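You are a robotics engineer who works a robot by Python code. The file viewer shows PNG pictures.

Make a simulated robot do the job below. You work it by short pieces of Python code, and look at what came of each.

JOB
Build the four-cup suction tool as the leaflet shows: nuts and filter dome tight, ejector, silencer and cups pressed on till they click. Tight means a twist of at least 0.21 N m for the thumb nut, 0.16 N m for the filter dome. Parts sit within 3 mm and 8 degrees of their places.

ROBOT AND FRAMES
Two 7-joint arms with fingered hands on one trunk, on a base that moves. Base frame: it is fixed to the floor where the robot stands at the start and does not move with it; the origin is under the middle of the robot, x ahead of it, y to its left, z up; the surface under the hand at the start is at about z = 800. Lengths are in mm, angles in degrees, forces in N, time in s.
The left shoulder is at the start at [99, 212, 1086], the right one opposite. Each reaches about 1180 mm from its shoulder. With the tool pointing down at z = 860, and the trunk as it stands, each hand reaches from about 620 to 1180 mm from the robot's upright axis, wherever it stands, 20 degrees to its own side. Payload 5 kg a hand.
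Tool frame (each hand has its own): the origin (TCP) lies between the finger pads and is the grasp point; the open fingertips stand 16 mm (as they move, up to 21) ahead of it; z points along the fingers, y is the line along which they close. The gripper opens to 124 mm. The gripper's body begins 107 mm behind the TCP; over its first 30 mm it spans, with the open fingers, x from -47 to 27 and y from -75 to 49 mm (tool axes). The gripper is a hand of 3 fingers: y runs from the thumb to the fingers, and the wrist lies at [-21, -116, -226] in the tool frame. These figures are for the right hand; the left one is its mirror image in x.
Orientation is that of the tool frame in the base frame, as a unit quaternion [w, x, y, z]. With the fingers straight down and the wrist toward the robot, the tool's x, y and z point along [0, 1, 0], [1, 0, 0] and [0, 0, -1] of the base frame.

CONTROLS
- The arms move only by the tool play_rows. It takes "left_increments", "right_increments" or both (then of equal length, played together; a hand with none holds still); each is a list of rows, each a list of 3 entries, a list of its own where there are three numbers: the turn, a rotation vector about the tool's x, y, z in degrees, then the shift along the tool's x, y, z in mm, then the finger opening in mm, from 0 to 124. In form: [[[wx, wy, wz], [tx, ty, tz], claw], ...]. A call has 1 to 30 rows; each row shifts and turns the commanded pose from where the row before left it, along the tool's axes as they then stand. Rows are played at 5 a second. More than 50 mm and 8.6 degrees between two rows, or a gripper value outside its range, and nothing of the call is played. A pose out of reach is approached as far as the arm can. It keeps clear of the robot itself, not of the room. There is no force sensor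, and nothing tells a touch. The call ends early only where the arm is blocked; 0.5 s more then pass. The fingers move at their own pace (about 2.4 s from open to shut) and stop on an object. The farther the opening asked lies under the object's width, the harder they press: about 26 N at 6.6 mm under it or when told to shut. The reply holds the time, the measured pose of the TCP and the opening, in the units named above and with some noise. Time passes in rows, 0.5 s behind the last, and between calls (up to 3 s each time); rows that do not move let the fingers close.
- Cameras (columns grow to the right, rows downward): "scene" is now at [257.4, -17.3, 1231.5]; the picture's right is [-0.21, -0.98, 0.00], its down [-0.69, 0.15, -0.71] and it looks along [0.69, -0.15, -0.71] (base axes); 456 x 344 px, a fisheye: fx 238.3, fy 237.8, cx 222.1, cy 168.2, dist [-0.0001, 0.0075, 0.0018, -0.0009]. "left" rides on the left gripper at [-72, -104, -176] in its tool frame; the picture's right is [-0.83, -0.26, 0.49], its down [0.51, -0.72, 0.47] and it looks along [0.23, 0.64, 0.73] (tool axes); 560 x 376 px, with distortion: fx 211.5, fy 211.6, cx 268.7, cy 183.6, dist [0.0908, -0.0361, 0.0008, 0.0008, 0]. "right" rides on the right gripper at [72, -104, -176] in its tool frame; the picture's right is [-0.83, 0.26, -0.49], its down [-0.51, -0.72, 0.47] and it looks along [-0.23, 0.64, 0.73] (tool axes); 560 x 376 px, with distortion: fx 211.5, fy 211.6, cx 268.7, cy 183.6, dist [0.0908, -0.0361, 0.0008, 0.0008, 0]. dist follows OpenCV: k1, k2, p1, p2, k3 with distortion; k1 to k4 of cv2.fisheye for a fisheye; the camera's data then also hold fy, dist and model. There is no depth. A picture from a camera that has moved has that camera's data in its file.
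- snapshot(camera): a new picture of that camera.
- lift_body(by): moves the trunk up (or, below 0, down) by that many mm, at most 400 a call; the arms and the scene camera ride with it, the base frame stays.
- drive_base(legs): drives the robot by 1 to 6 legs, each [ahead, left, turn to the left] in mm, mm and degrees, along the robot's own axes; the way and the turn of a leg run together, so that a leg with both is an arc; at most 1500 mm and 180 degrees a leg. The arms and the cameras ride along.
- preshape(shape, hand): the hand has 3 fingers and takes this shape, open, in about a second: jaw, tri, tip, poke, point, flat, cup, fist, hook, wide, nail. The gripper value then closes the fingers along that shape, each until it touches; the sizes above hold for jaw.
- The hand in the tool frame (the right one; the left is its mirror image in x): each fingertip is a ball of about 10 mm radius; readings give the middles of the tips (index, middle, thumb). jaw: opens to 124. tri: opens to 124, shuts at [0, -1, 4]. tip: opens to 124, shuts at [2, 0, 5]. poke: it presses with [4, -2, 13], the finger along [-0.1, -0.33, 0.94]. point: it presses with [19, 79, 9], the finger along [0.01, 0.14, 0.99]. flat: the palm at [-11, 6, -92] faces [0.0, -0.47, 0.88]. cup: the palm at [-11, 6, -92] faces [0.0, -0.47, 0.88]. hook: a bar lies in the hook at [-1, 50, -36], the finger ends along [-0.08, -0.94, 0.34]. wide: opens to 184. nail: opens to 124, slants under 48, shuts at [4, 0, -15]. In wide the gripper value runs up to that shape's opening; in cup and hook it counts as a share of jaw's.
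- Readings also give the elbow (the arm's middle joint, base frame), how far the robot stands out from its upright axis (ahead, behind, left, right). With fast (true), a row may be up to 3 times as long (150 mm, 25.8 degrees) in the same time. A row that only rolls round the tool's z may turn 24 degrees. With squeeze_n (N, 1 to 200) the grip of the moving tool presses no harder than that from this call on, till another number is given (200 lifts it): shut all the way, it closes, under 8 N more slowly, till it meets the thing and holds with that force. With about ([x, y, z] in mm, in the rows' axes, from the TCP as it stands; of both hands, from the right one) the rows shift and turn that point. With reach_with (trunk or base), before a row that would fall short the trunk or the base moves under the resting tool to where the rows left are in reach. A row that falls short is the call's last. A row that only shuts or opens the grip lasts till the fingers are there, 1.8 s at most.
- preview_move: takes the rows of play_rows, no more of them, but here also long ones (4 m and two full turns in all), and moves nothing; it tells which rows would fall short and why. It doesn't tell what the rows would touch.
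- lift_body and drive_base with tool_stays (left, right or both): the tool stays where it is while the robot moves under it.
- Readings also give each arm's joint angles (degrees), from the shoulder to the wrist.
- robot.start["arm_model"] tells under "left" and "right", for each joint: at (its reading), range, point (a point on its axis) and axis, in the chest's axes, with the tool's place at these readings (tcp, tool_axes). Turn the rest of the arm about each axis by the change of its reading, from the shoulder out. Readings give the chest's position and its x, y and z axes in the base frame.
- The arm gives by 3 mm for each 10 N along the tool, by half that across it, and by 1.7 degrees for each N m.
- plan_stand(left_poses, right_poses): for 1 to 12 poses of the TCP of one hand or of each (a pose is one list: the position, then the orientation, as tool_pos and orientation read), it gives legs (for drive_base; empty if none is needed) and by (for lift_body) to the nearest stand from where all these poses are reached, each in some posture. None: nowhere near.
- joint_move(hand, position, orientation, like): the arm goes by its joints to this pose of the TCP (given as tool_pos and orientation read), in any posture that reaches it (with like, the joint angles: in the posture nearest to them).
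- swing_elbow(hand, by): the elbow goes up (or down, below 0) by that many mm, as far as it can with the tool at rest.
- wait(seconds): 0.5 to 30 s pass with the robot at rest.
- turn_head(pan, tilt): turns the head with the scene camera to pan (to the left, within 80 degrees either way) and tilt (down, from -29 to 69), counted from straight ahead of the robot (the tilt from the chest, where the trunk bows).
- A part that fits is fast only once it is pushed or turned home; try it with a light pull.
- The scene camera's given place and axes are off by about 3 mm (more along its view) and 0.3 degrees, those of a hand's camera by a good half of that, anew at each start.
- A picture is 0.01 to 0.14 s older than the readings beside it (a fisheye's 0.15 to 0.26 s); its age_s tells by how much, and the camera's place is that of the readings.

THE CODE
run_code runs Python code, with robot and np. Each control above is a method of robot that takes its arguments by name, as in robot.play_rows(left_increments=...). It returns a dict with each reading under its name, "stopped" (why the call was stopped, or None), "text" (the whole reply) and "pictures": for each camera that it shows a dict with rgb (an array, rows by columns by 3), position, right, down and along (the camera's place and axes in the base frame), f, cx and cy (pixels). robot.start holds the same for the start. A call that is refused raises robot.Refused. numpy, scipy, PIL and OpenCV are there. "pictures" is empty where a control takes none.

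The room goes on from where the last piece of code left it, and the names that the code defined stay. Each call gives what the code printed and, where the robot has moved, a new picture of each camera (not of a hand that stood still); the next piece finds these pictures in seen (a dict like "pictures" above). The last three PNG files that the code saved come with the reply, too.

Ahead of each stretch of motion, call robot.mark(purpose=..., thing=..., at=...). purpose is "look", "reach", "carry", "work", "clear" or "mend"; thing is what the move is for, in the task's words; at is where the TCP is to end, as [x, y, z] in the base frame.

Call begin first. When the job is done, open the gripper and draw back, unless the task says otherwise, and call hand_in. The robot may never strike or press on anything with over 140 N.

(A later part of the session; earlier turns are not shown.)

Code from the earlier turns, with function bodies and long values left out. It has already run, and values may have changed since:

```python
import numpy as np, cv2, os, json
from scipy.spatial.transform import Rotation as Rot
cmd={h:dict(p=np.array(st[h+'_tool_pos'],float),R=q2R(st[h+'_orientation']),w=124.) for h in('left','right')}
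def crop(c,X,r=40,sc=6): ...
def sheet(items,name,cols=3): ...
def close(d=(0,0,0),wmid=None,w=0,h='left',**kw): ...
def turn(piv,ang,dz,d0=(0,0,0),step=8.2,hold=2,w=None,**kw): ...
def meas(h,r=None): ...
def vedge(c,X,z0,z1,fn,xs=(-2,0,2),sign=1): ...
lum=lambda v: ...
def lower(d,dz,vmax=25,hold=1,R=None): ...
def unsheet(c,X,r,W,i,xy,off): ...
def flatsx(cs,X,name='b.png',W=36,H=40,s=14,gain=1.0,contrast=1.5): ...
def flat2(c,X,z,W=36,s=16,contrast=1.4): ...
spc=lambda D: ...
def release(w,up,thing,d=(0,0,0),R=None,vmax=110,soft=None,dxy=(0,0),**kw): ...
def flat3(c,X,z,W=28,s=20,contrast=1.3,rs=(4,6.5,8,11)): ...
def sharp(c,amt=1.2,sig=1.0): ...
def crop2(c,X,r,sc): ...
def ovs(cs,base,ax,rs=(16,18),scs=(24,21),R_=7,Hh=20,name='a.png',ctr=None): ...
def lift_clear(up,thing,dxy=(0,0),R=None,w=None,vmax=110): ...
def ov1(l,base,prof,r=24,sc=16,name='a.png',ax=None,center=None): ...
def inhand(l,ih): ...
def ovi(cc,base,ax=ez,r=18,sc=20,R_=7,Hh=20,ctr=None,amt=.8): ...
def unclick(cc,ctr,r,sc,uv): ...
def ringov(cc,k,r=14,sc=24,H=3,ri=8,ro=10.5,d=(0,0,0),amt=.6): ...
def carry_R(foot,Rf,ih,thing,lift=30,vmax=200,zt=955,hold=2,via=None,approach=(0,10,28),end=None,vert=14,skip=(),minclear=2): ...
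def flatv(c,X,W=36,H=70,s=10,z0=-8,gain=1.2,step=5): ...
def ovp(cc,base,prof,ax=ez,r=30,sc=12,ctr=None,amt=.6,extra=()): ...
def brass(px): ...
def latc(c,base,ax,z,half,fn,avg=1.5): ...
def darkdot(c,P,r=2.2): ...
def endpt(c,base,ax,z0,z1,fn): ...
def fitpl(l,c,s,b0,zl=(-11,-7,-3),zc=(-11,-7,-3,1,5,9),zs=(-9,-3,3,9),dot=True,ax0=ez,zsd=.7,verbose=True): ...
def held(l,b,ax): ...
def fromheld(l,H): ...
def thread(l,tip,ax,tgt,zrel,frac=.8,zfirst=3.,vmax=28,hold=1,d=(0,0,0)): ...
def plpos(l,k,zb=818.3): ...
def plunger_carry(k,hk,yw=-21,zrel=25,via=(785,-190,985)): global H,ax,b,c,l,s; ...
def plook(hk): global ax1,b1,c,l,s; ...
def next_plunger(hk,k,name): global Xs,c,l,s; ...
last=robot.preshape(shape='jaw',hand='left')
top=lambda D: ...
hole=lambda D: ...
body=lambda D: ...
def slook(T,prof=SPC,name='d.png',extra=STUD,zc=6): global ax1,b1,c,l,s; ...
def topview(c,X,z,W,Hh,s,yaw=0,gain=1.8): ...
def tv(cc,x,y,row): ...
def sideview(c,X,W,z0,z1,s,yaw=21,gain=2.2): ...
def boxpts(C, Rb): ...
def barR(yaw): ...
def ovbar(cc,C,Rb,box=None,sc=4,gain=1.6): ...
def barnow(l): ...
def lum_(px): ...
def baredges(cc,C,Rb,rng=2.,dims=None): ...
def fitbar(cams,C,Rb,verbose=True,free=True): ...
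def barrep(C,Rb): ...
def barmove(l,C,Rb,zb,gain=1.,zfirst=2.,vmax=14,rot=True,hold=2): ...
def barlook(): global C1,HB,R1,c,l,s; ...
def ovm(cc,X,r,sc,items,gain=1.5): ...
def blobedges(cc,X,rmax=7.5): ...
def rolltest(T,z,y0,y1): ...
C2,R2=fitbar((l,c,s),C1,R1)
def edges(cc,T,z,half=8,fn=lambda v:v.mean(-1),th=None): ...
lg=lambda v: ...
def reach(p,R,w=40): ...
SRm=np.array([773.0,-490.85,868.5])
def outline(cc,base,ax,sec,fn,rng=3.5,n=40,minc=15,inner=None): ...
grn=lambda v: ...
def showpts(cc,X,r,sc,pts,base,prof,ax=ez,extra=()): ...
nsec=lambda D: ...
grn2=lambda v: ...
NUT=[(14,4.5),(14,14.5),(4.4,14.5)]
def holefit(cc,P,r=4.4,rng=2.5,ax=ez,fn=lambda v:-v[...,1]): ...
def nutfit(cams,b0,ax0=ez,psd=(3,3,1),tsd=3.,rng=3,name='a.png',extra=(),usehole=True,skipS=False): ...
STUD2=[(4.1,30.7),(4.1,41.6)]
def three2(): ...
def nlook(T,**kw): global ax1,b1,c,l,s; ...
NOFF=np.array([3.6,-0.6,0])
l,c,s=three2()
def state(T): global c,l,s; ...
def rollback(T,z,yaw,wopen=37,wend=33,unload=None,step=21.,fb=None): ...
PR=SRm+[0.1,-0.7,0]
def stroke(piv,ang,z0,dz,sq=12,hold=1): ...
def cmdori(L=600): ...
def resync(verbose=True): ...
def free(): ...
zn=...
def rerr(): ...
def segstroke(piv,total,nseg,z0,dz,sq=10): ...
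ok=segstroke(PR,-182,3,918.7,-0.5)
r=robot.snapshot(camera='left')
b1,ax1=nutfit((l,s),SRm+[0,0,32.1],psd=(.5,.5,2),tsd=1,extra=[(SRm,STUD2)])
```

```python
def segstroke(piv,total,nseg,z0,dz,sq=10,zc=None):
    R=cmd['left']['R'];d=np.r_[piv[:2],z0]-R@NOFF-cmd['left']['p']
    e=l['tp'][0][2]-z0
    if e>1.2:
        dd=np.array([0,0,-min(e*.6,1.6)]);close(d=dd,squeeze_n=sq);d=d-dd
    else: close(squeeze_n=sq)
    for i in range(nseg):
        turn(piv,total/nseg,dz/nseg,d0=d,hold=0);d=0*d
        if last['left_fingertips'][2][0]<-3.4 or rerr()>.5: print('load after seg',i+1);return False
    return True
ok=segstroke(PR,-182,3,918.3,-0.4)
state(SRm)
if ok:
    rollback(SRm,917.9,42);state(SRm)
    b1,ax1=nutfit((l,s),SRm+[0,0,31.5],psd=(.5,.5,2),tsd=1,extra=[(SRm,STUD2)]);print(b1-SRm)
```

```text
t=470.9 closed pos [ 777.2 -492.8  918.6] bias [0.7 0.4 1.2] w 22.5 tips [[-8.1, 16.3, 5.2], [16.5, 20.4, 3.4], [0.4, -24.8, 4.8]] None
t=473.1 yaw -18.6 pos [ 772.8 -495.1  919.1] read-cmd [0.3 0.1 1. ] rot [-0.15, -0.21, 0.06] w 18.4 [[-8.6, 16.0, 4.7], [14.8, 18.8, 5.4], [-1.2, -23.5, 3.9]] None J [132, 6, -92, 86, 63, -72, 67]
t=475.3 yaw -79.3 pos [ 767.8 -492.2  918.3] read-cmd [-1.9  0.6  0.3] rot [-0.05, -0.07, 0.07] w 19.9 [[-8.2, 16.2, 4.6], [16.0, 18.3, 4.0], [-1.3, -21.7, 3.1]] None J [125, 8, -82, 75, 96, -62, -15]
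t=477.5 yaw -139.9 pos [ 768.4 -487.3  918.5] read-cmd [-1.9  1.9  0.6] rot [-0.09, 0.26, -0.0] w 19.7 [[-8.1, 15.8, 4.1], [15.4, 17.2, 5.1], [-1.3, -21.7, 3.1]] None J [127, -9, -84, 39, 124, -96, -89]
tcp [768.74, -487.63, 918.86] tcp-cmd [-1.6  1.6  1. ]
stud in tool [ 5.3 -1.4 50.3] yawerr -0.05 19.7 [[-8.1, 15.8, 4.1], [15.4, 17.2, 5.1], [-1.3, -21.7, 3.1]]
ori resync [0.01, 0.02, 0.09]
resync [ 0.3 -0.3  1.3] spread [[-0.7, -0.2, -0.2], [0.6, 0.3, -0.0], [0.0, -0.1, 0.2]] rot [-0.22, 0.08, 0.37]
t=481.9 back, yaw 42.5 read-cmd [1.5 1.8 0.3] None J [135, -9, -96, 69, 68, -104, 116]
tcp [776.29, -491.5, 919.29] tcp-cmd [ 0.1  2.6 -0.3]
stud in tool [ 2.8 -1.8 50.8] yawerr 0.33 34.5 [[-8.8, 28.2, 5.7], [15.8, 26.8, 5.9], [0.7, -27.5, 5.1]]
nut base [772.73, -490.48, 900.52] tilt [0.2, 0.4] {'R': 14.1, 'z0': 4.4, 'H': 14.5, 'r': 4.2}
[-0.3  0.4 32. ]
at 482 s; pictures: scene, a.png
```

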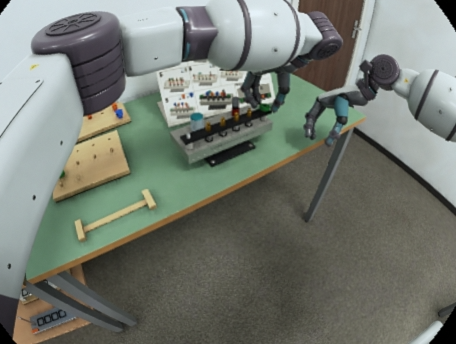

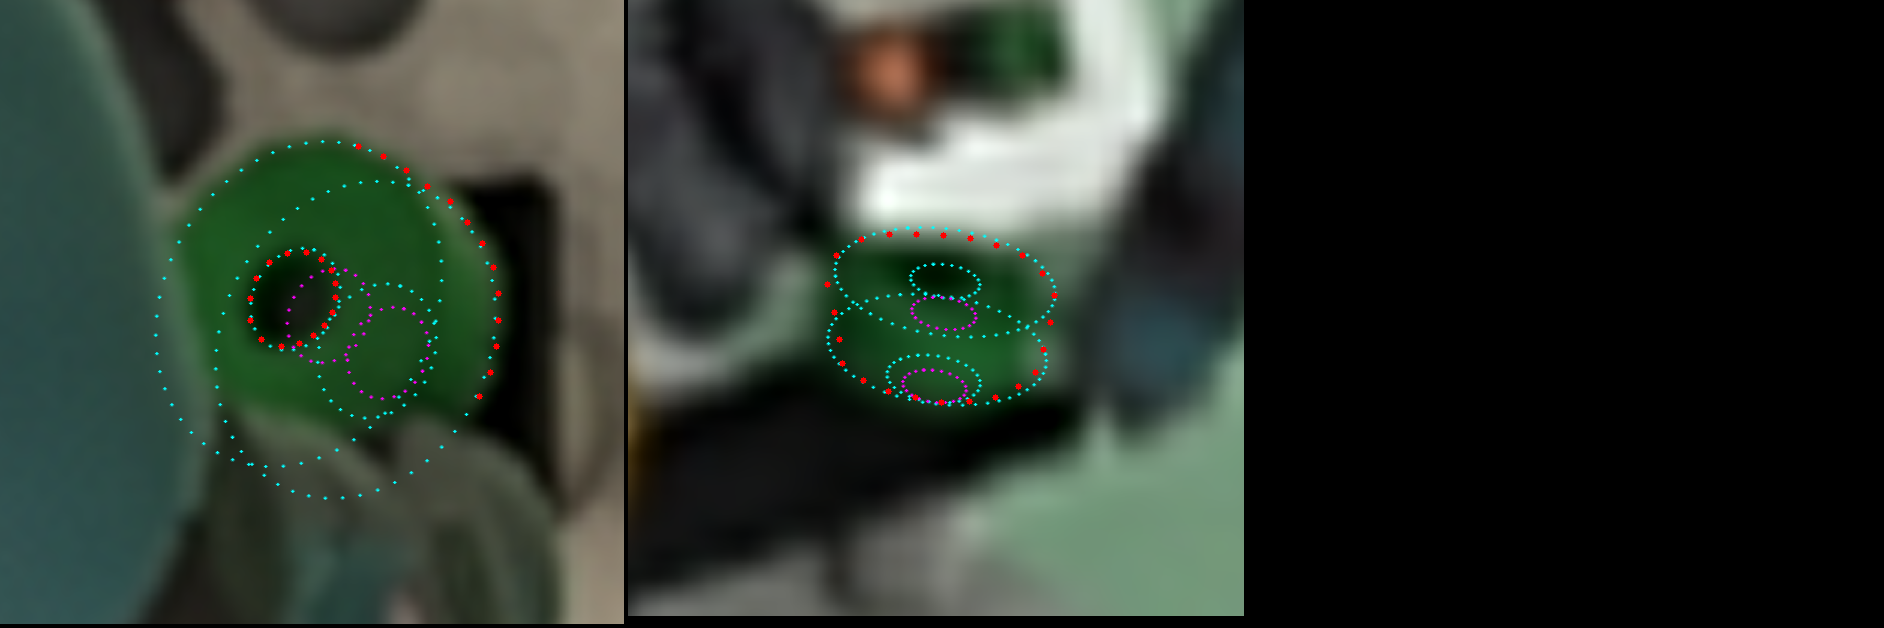

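```python
ok=segstroke(PR,-182,4,917.7,-0.3)
state(SRm)
if ok:
    rollback(SRm,917.0,42);state(SRm)
    b1,ax1=nutfit((l,s),SRm+[0,0,31.],psd=(.5,.5,2),tsd=1,extra=[(SRm,STUD2)]);print(b1-SRm)
else:
    nb=SRm+[0,0,30.7];sheet([ovp(l,nb,NUT,r=27,sc=11),ovp(c,nb,NUT,r=30,sc=10),ovp(s,nb,NUT,r=16,sc=19)],'a.png',3)
```

```text
t=483.4 closed pos [ 777.8 -494.4  917.6] bias [ 1.6 -0.2 -1. ] w 21.2 tips [[-8.8, 16.8, 5.1], [14.6, 19.5, 5.0], [-0.1, -25.3, 4.1]] None
t=485.3 yaw -3.4 pos [ 772.2 -496.   917.8] read-cmd [-1.3 -0.8  0.2] rot [-0.19, -0.16, 0.01] w 20.9 [[-8.8, 16.8, 5.1], [16.2, 19.3, 4.3], [0.4, -22.2, 2.7]] None J [132, 3, -92, 85, 60, -82, 81]
t=487.2 yaw -48.9 pos [ 771.2 -495.4  917.6] read-cmd [ 0.4 -1.   0.1] rot [-0.22, -0.43, 0.02] w 20.0 [[-8.8, 16.0, 5.0], [16.0, 18.1, 4.4], [-0.3, -22.7, 1.8]] None J [128, 10, -87, 84, 74, -60, 30]
t=489.0 yaw -94.4 pos [ 768.6 -490.2  916.5] read-cmd [-0.9  1.7 -0.9] rot [-0.35, -0.08, -0.06] w 21.3 [[-8.8, 16.0, 5.0], [14.7, 19.5, 4.7], [-0.2, -21.6, 3.9]] None J [122, 6, -78, 68, 103, -69, -36]
t=490.8 yaw -139.9 pos [ 770.3 -487.4  917.6] read-cmd [-0.   1.8  0.2] rot [-0.2, 0.11, 0.27] w 21.6 [[-8.9, 16.8, 4.9], [14.7, 19.5, 4.7], [-0.2, -21.6, 3.9]] None J [127, -8, -84, 39, 124, -95, -89]
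tcp [770.26, -487.83, 917.62] tcp-cmd [-0.1  1.4  0.2]
stud in tool [ 4.  -0.3 49.1] yawerr 0.19 21.6 [[-8.9, 16.8, 4.9], [14.7, 19.5, 4.7], [-0.2, -21.6, 3.9]]
ori resync [0.03, 0.03, 0.09]
resync [ 0.3  1.4 -0.5] spread [[0.1, -0.2, -0.2], [-0.4, -0.0, 0.3], [0.3, 0.2, -0.1]] rot [0.02, 0.08, -0.14]
t=495.1 back, yaw 41.9 read-cmd [-0.1  0.6 -1. ] None J [135, -9, -96, 69, 68, -104, 116]
tcp [775.82, -491.55, 915.66] tcp-cmd [-0.3  0.9 -1.2]
stud in tool [ 2.3 -1.6 47.2] yawerr -0.18 33.7 [[-9.0, 26.0, 5.0], [15.5, 27.3, 5.5], [-0.3, -28.3, 4.1]]
nut base [773.21, -490.68, 899.67] tilt [0.1, 0.2] {'R': 14.2, 'z0': 4.4, 'H': 14.5, 'r': 4.2}
[ 0.2  0.2 31.2]
at 495 s; pictures: scene, a.png
```

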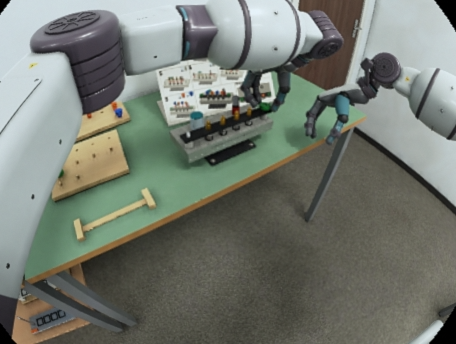

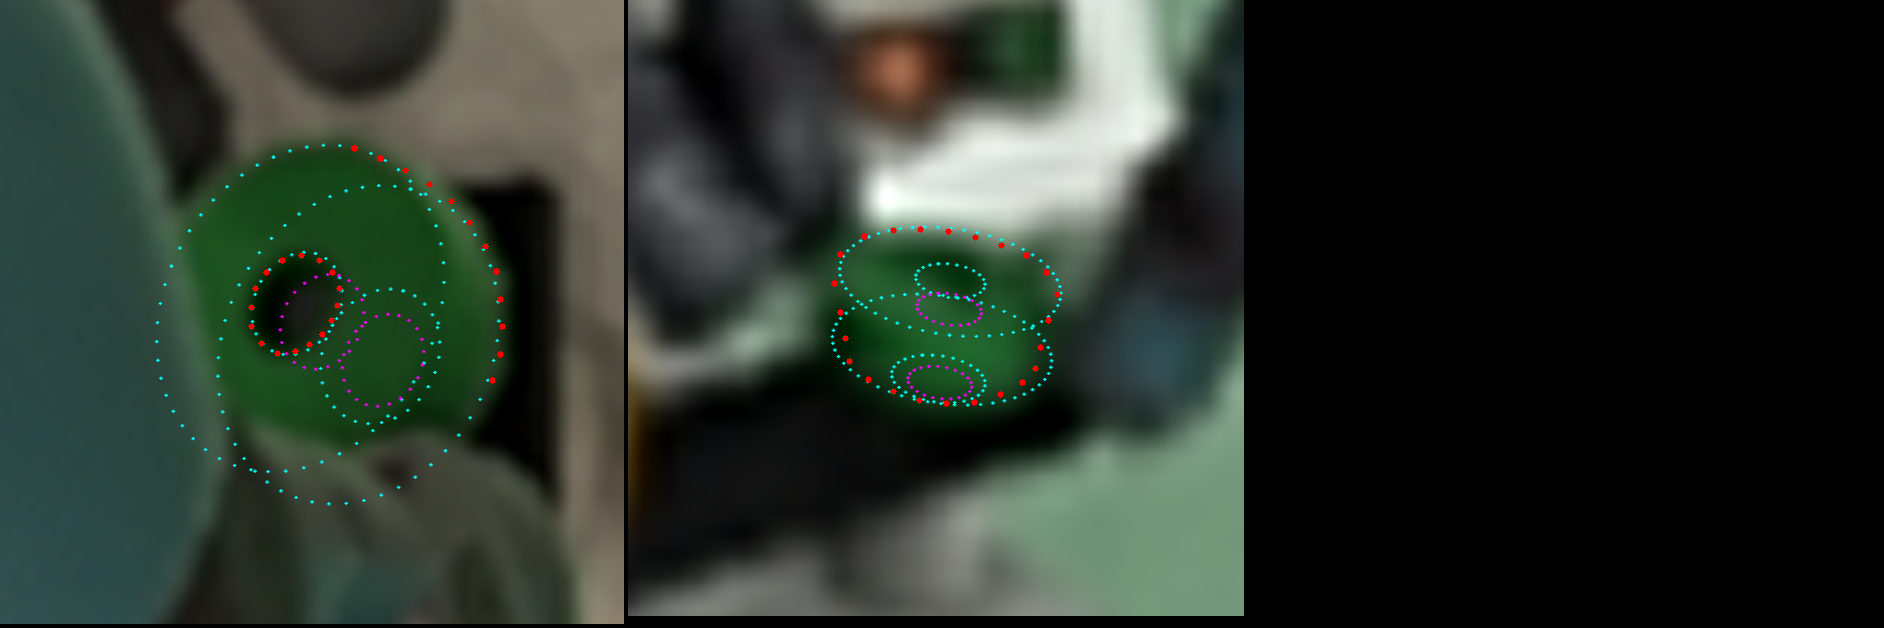

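```python
ok=segstroke(PR,-182,5,917.7,-0.2,sq=12)
state(SRm)
if ok:
    rollback(SRm,917.3,42);state(SRm)
    b1,ax1=nutfit((l,s),SRm+[0,0,30.7],psd=(.5,.5,2),tsd=1,extra=[(SRm,STUD2)]);print(b1-SRm)
else:
    nb=SRm+[0,0,30.7];sheet([ovp(l,nb,NUT,r=27,sc=11),ovp(c,nb,NUT,r=30,sc=10),ovp(s,nb,NUT,r=16,sc=19)],'a.png',3)
```

```text
t=496.6 closed pos [ 776.2 -492.9  917.3] bias [ 0.1 -0.4  0.5] w 21.3 tips [[-8.1, 16.8, 4.9], [16.1, 19.4, 3.9], [0.5, -23.0, 2.5]] None
t=498.2 yaw 5.7 pos [ 774.5 -495.1  916.2] read-cmd [ 0.4 -0.  -1.4] rot [0.46, -0.14, -0.17] w 19.6 [[-8.7, 16.2, 5.1], [16.5, 17.8, 4.8], [-1.3, -22.1, 2.0]] None J [133, 0, -93, 82, 60, -87, 88]
t=499.9 yaw -30.7 pos [ 770.5 -496.6  916.7] read-cmd [-1.3 -1.6 -0.9] rot [-0.12, -0.29, 0.2] w 18.8 [[-8.6, 15.3, 5.1], [16.5, 17.8, 4.8], [-4.3, -21.3, 2.8]] None J [130, 8, -90, 86, 65, -67, 54]
load after seg 2
tcp [770.43, -495.44, 917.01] tcp-cmd [-1.3 -0.5 -0.6]
stud in tool [ 5.1 -0.4 48.5] yawerr 0.17 18.8 [[-8.6, 15.3, 5.1], [16.5, 17.8, 4.8], [-4.3, -21.3, 2.8]]
at 500 s; pictures: scene, left, a.png
```

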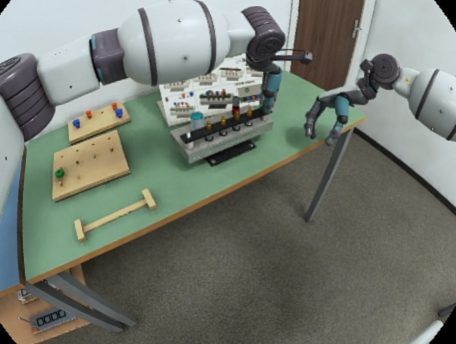

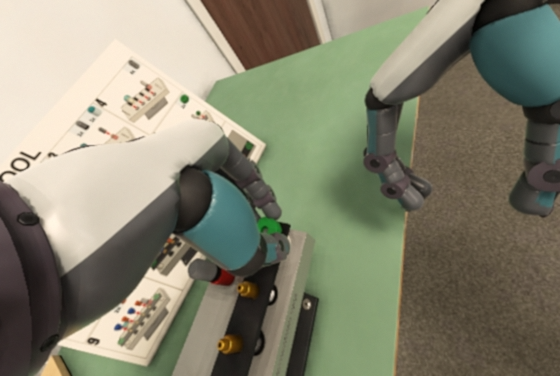

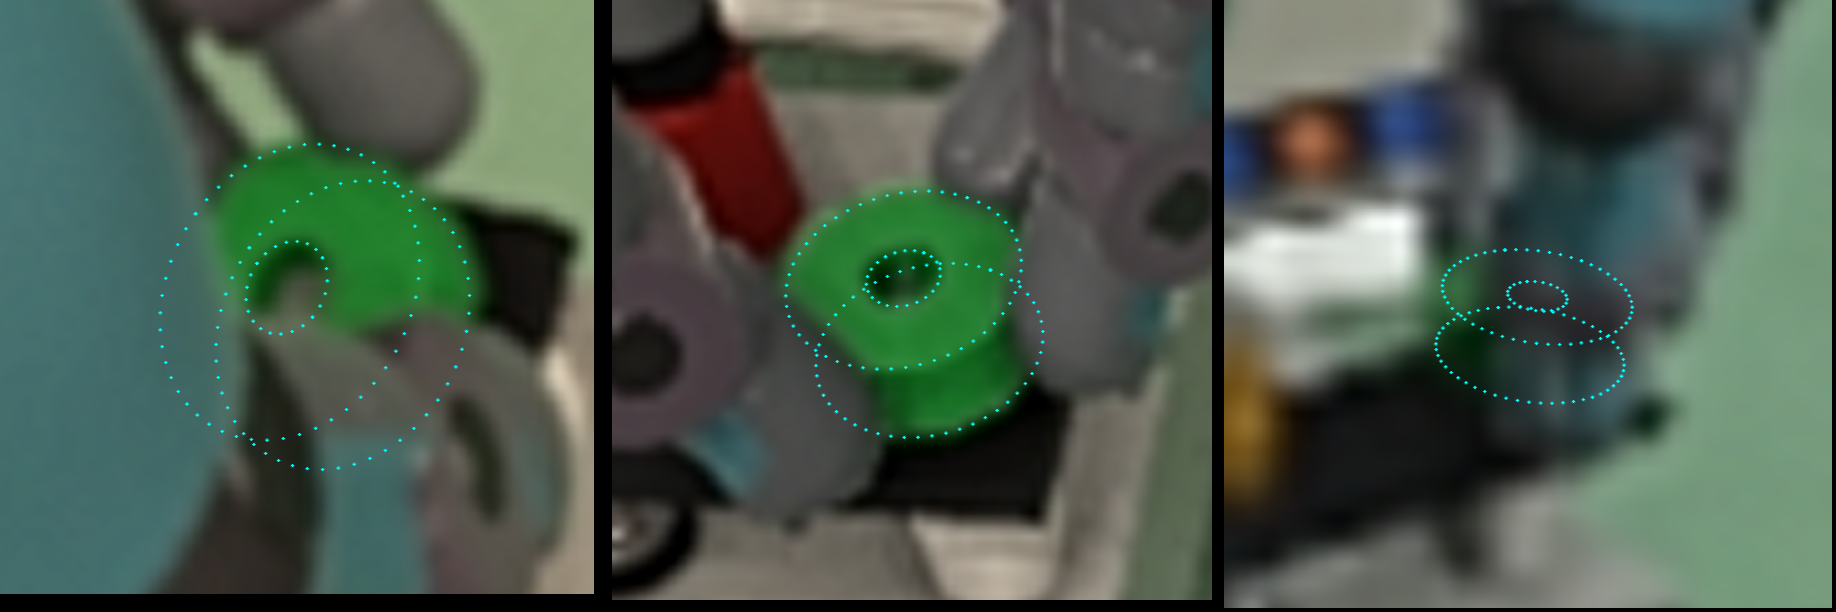

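```python
turn(PR,-10,0,hold=1,squeeze_n=16)
state(SRm)
nb=SRm+[0,0,30.7];sheet([ovp(l,nb,NUT,r=27,sc=11),ovp(c,nb,NUT,r=30,sc=10),ovp(s,nb,NUT,r=16,sc=19)],'a.png',3)
```

```text
t=500.8 yaw -40.7 pos [ 769.6 -494.6  917.5] read-cmd [-1.6  0.1 -0.1] rot [0.01, -0.34, 0.36] w 19.2 [[-9.1, 13.5, 4.4], [16.5, 17.8, 4.8], [-3.4, -20.8, 3.1]] None J [129, 9, -89, 86, 70, -63, 41]
tcp [769.68, -494.96, 916.81] tcp-cmd [-1.5 -0.3 -0.8]
stud in tool [ 5.1 -0.3 48.3] yawerr 0.31 19.2 [[-9.1, 13.5, 4.4], [16.5, 17.8, 4.8], [-3.4, -20.8, 3.1]]
at 501 s; pictures: scene, left, a.png
```

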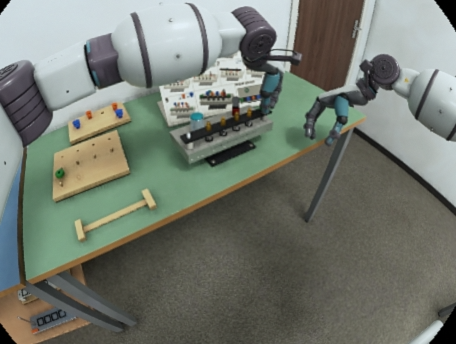

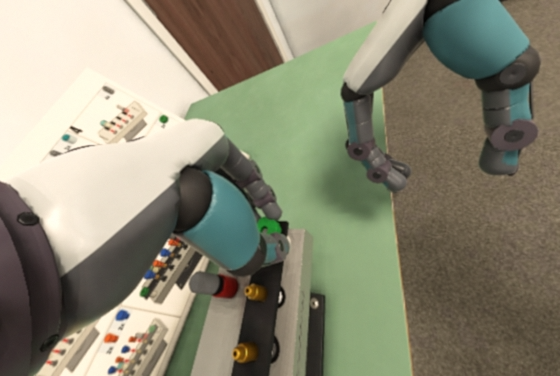

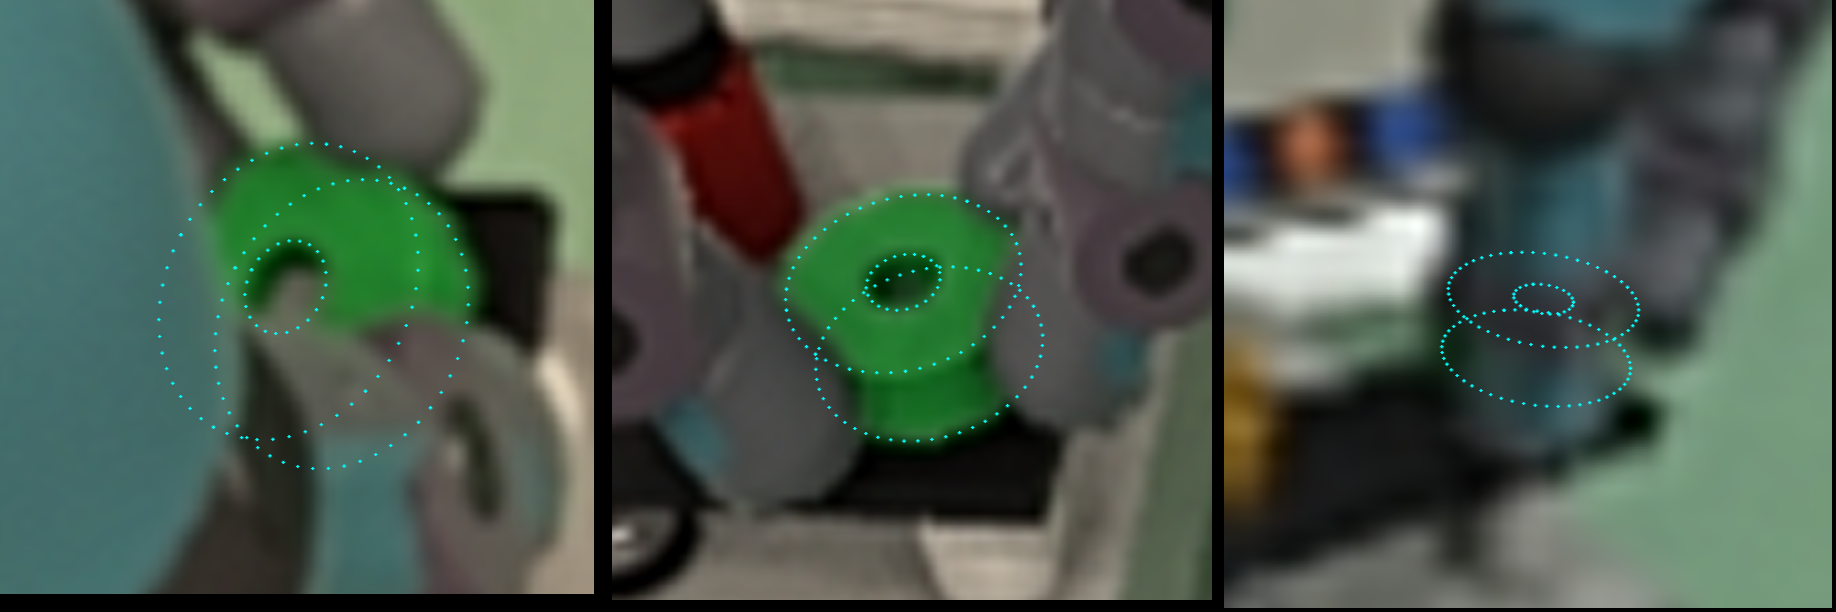

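```python
l_prev,c_prev=l,c
turn(PR,-14,0,hold=1)
state(SRm)
nb=SRm+[0,0,30.7];sheet([ovp(l,nb,NUT,r=27,sc=11),ovp(c,nb,NUT,r=30,sc=10),ovp(s,nb,NUT,r=16,sc=19)],'a.png',3)
```

```text
t=501.7 yaw -54.7 pos [ 770.  -495.4  915.8] read-cmd [-0.5 -1.3 -1.8] rot [0.01, -0.08, 0.6] w 19.8 [[-9.1, 13.5, 4.4], [16.5, 17.8, 4.8], [-4.2, -21.2, 2.7]] None J [128, 10, -87, 83, 78, -59, 22]
tcp [770.09, -494.33, 916.55] tcp-cmd [-0.4 -0.2 -1.1]
stud in tool [ 4.3 -1.2 48.1] yawerr 0.65 19.8 [[-9.1, 13.5, 4.4], [16.5, 17.8, 4.8], [-4.2, -21.2, 2.7]]
at 502 s; pictures: scene, left, a.png
```

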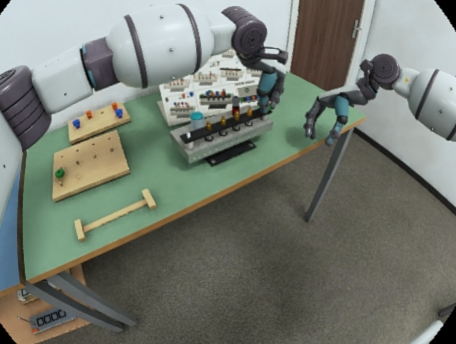

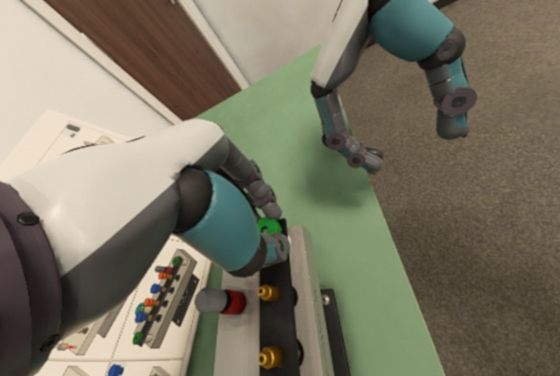

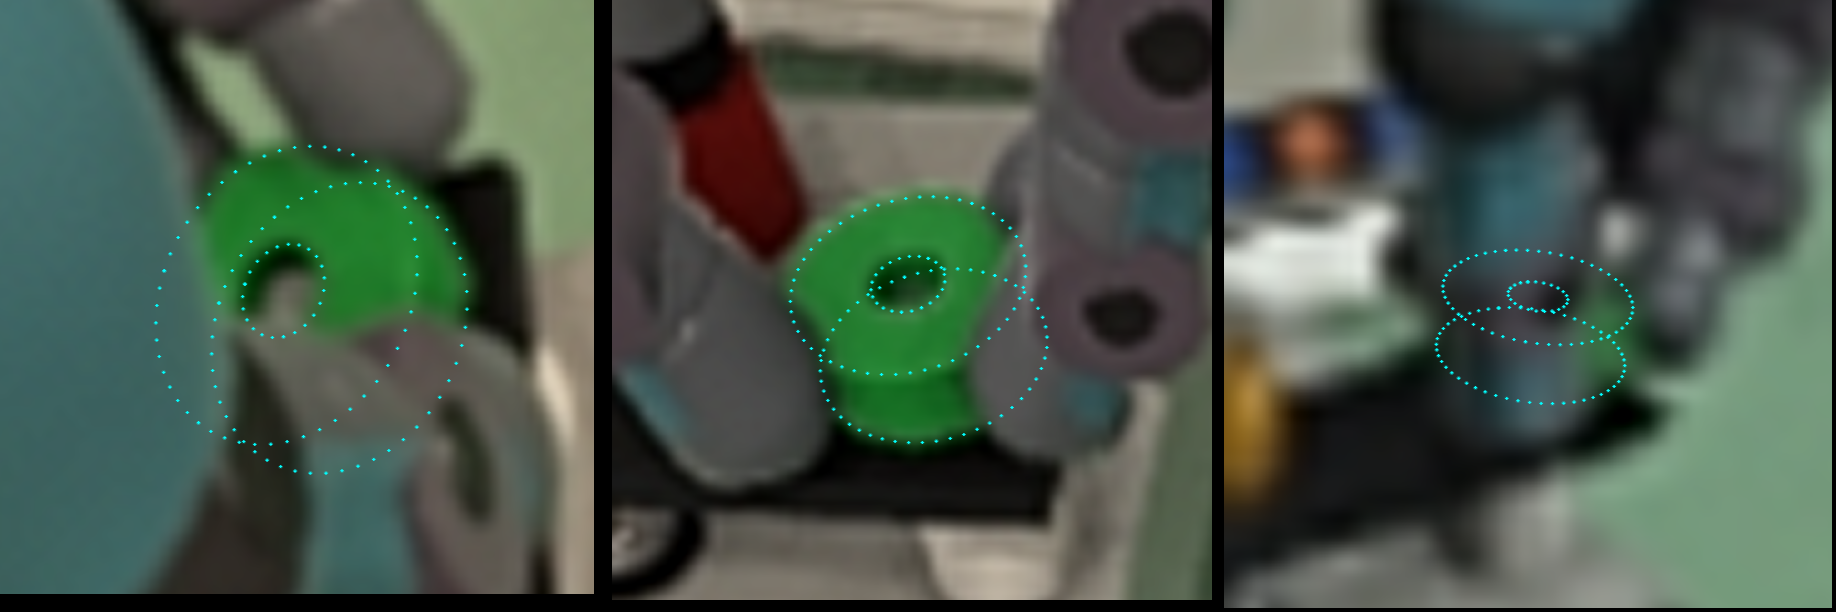

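```python
turn(PR,-9,0,hold=1)
state(SRm)
nb=SRm+[0,0,30.7];sheet([ovp(l,nb,NUT,r=27,sc=11),ovp(c,nb,NUT,r=30,sc=10),ovp(s,nb,NUT,r=16,sc=19)],'a.png',3)
```

```text
t=502.7 yaw -63.7 pos [ 768.8 -494.4  917.3] read-cmd [-1.3 -0.7 -0.3] rot [-0.3, -0.27, 0.78] w 19.8 [[-9.1, 13.5, 4.4], [16.5, 17.8, 4.8], [-4.2, -21.2, 2.7]] None J [126, 10, -84, 81, 84, -59, 9]
tcp [769.07, -494.07, 917.45] tcp-cmd [-1.1 -0.4 -0.2]
stud in tool [ 4.8 -1.4 49. ] yawerr 0.7 19.8 [[-9.1, 13.5, 4.4], [16.5, 17.8, 4.8], [-4.2, -21.2, 2.7]]
at 503 s; pictures: scene, left, a.png
```

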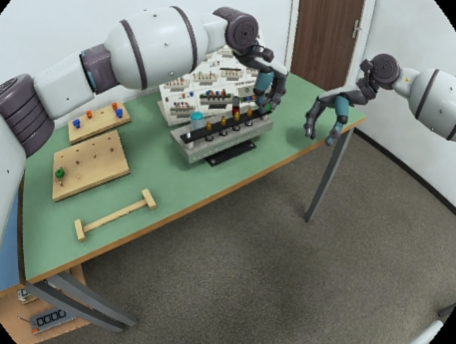

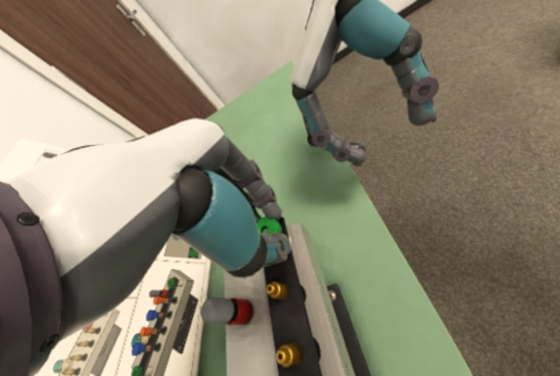

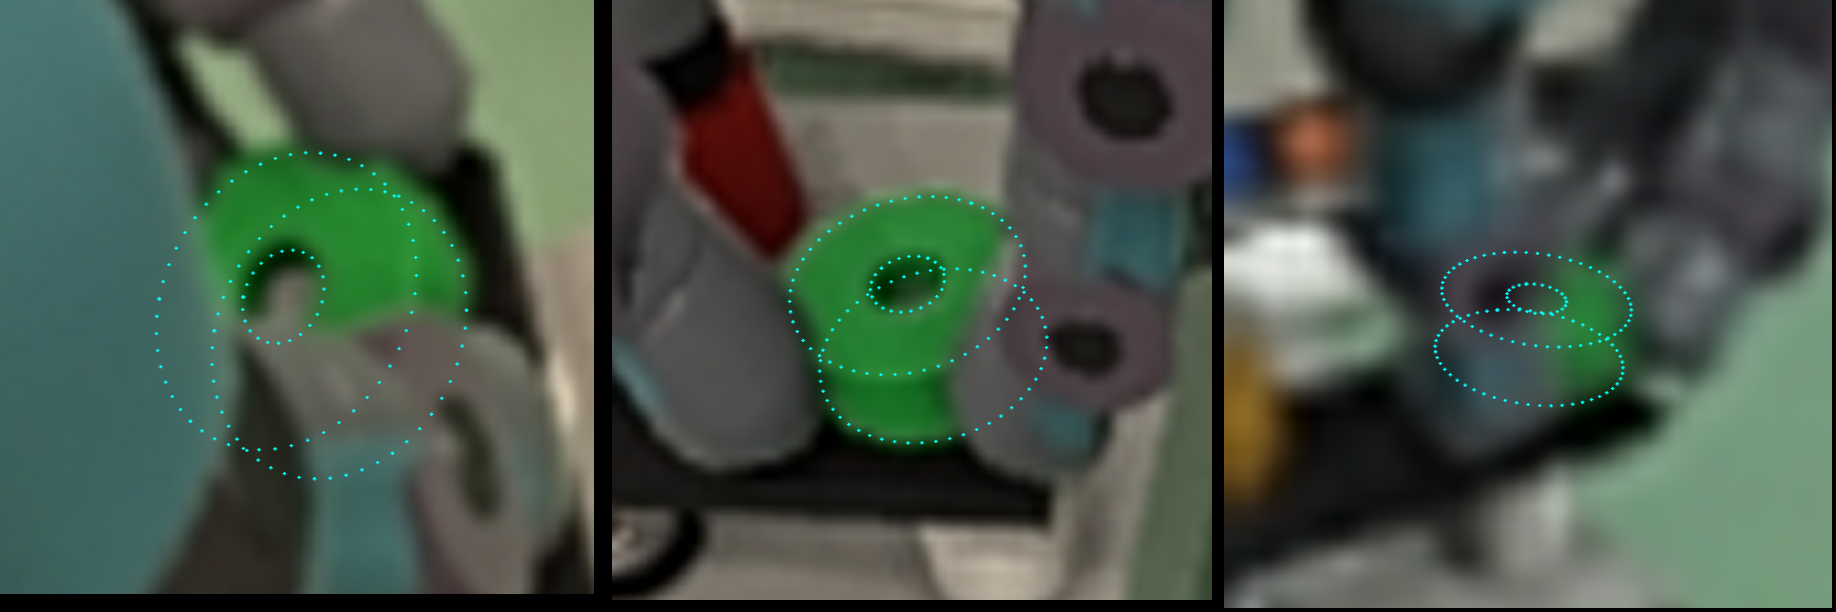

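```python
l_prev,c_prev=l,c
turn(PR,-10,0,hold=1)
state(SRm)
nb=SRm+[0,0,30.7];sheet([ovp(l_prev,nb,NUT,r=27,sc=11),ovp(l,nb,NUT,r=27,sc=11),ovp(c,nb,NUT,r=30,sc=10)],'a.png',3)
```

```text
t=503.7 yaw -73.7 pos [ 766.6 -493.9  916.2] read-cmd [-3.2 -0.7 -1.4] rot [-0.35, -0.01, 0.15] w 20.5 [[-9.4, 12.6, 4.2], [15.7, 19.2, 5.9], [-4.2, -21.2, 2.7]] None J [125, 9, -82, 78, 91, -60, -6]
tcp [766.69, -493.52, 916.39] tcp-cmd [-3.1 -0.4 -1.2]
stud in tool [ 6.8 -1.1 47.9] yawerr 0.21 20.5 [[-9.4, 12.6, 4.2], [15.7, 19.2, 5.9], [-4.2, -21.2, 2.7]]
at 504 s; pictures: scene, left, a.png
```

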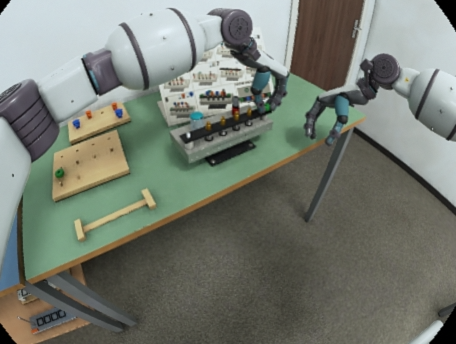

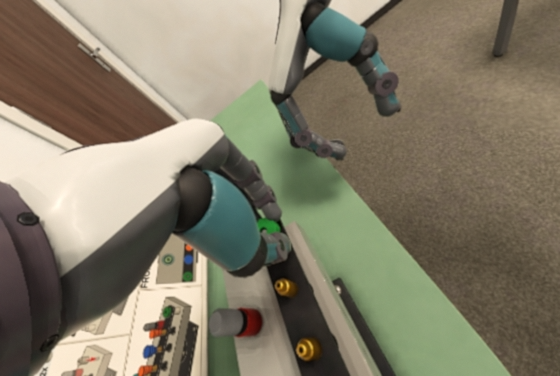

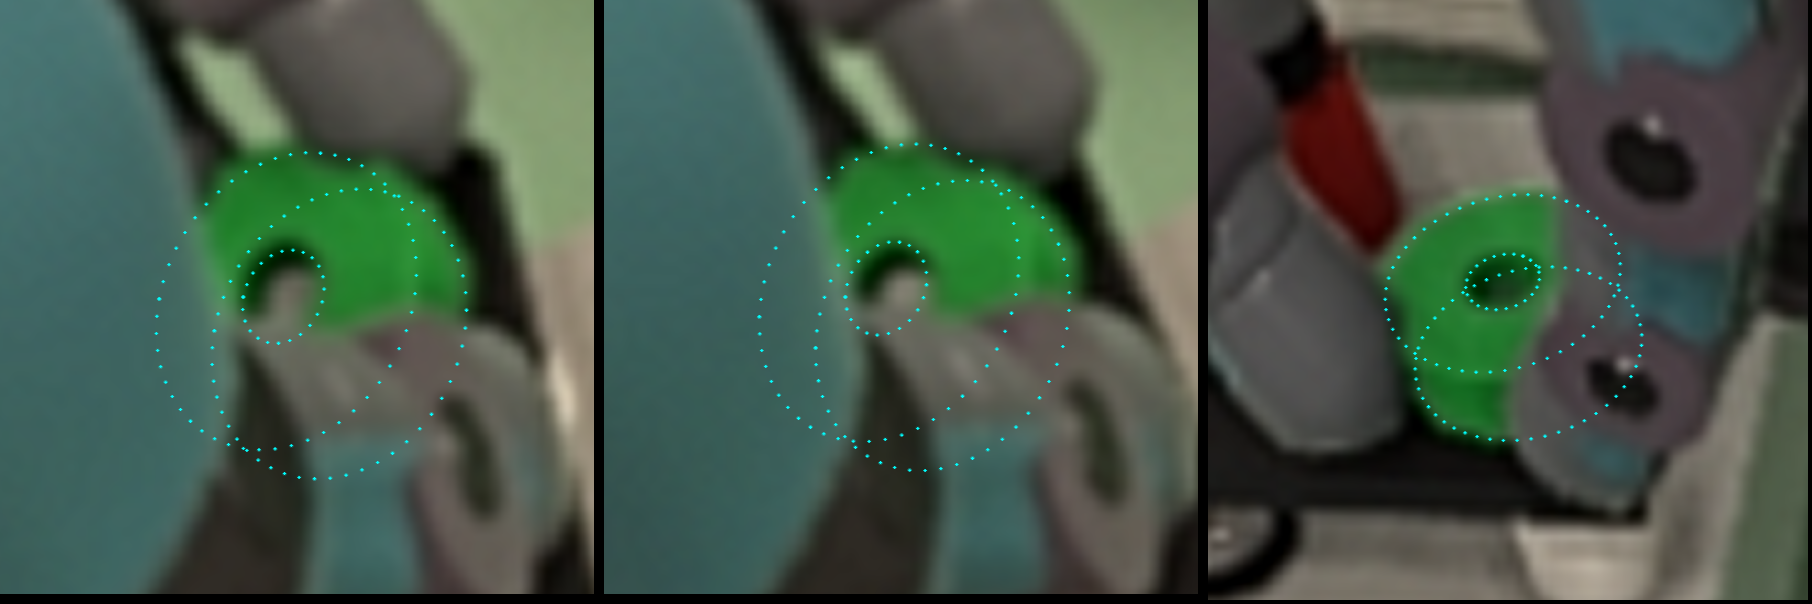

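```python
def enh(cc,X,r,sc,ch=1,lo=None,hi=None):
    im,M=crop(cc,X,r,sc);g=im[...,ch].astype(float);m=(im[...,1].astype(int)-im[...,0])>35
    lo=np.percentile(g[m],2) if lo is None else lo;hi=np.percentile(g[m],99) if hi is None else hi
    return np.repeat(np.clip((g-lo)/(hi-lo)*255,0,255).astype(np.uint8)[...,None],3,2)
X=nb+[0,0,9]
sheet([enh(c_prev,X,20,16),enh(c,X,20,16),enh(l_prev,X,20,16),enh(l,X,20,16)],'a.png',2)
print(l['src']['reads'],l_prev['src']['reads'])
```

```text
(array([ 766.6, -493.9,  916.2]), array([ 766.8, -493.2,  916.6]), array([ 769.8, -493.1,  917.6])) (array([ 768.8, -494.4,  917.3]), array([ 769.4, -493.8,  917.6]), array([ 770.1, -493.7,  917.6]))
at 504 s; pictures: a.png
```

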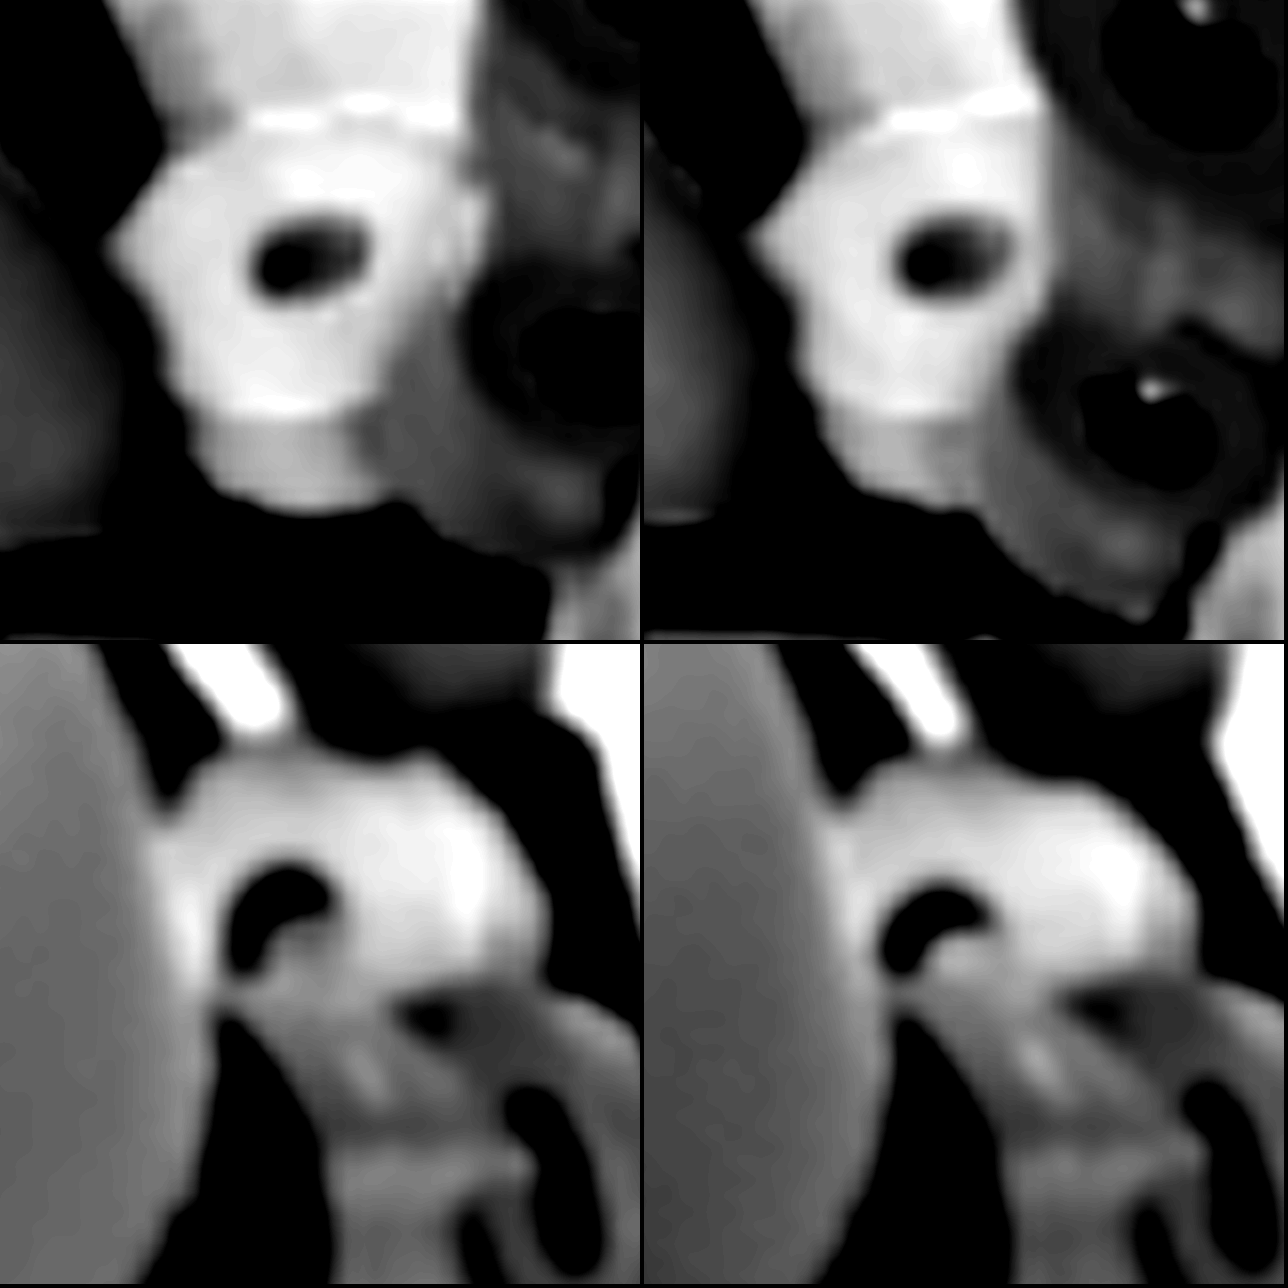

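```python
robot.mark(purpose='work',thing='green thumb nut',at=[773,-495,918])
rollback(SRm,917.6,-14,wopen=35,wend=32,step=18)
state(SRm)
c0=c;l0=l
sheet([enh(c,X,20,16),ovp(c,nb,NUT,r=20,sc=16),enh(l,X,20,16),ovp(l,nb,NUT,r=20,sc=16)],'a.png',2)
```

```text
ori resync [0.02, 0.06, -0.02]
resync [-0.2  0.3 -0. ] spread [[-0.1, -0.0, -0.0], [0.3, 0.1, 0.3], [-0.2, -0.1, -0.3]] rot [-0.11, -0.13, -0.04]
t=506.9 back, yaw -14.1 read-cmd [0.8 0.3 0.2] None J [133, 5, -92, 86, 62, -75, 71]
tcp [773.42, -493.91, 918.3] tcp-cmd [1.  0.9 0.3]
stud in tool [ 2.9 -1.3 49.8] yawerr -0.08 30.5 [[-7.8, 25.6, 5.0], [15.9, 26.3, 5.3], [0.4, -26.3, 3.8]]
at 507 s; pictures: scene, left, a.png
```

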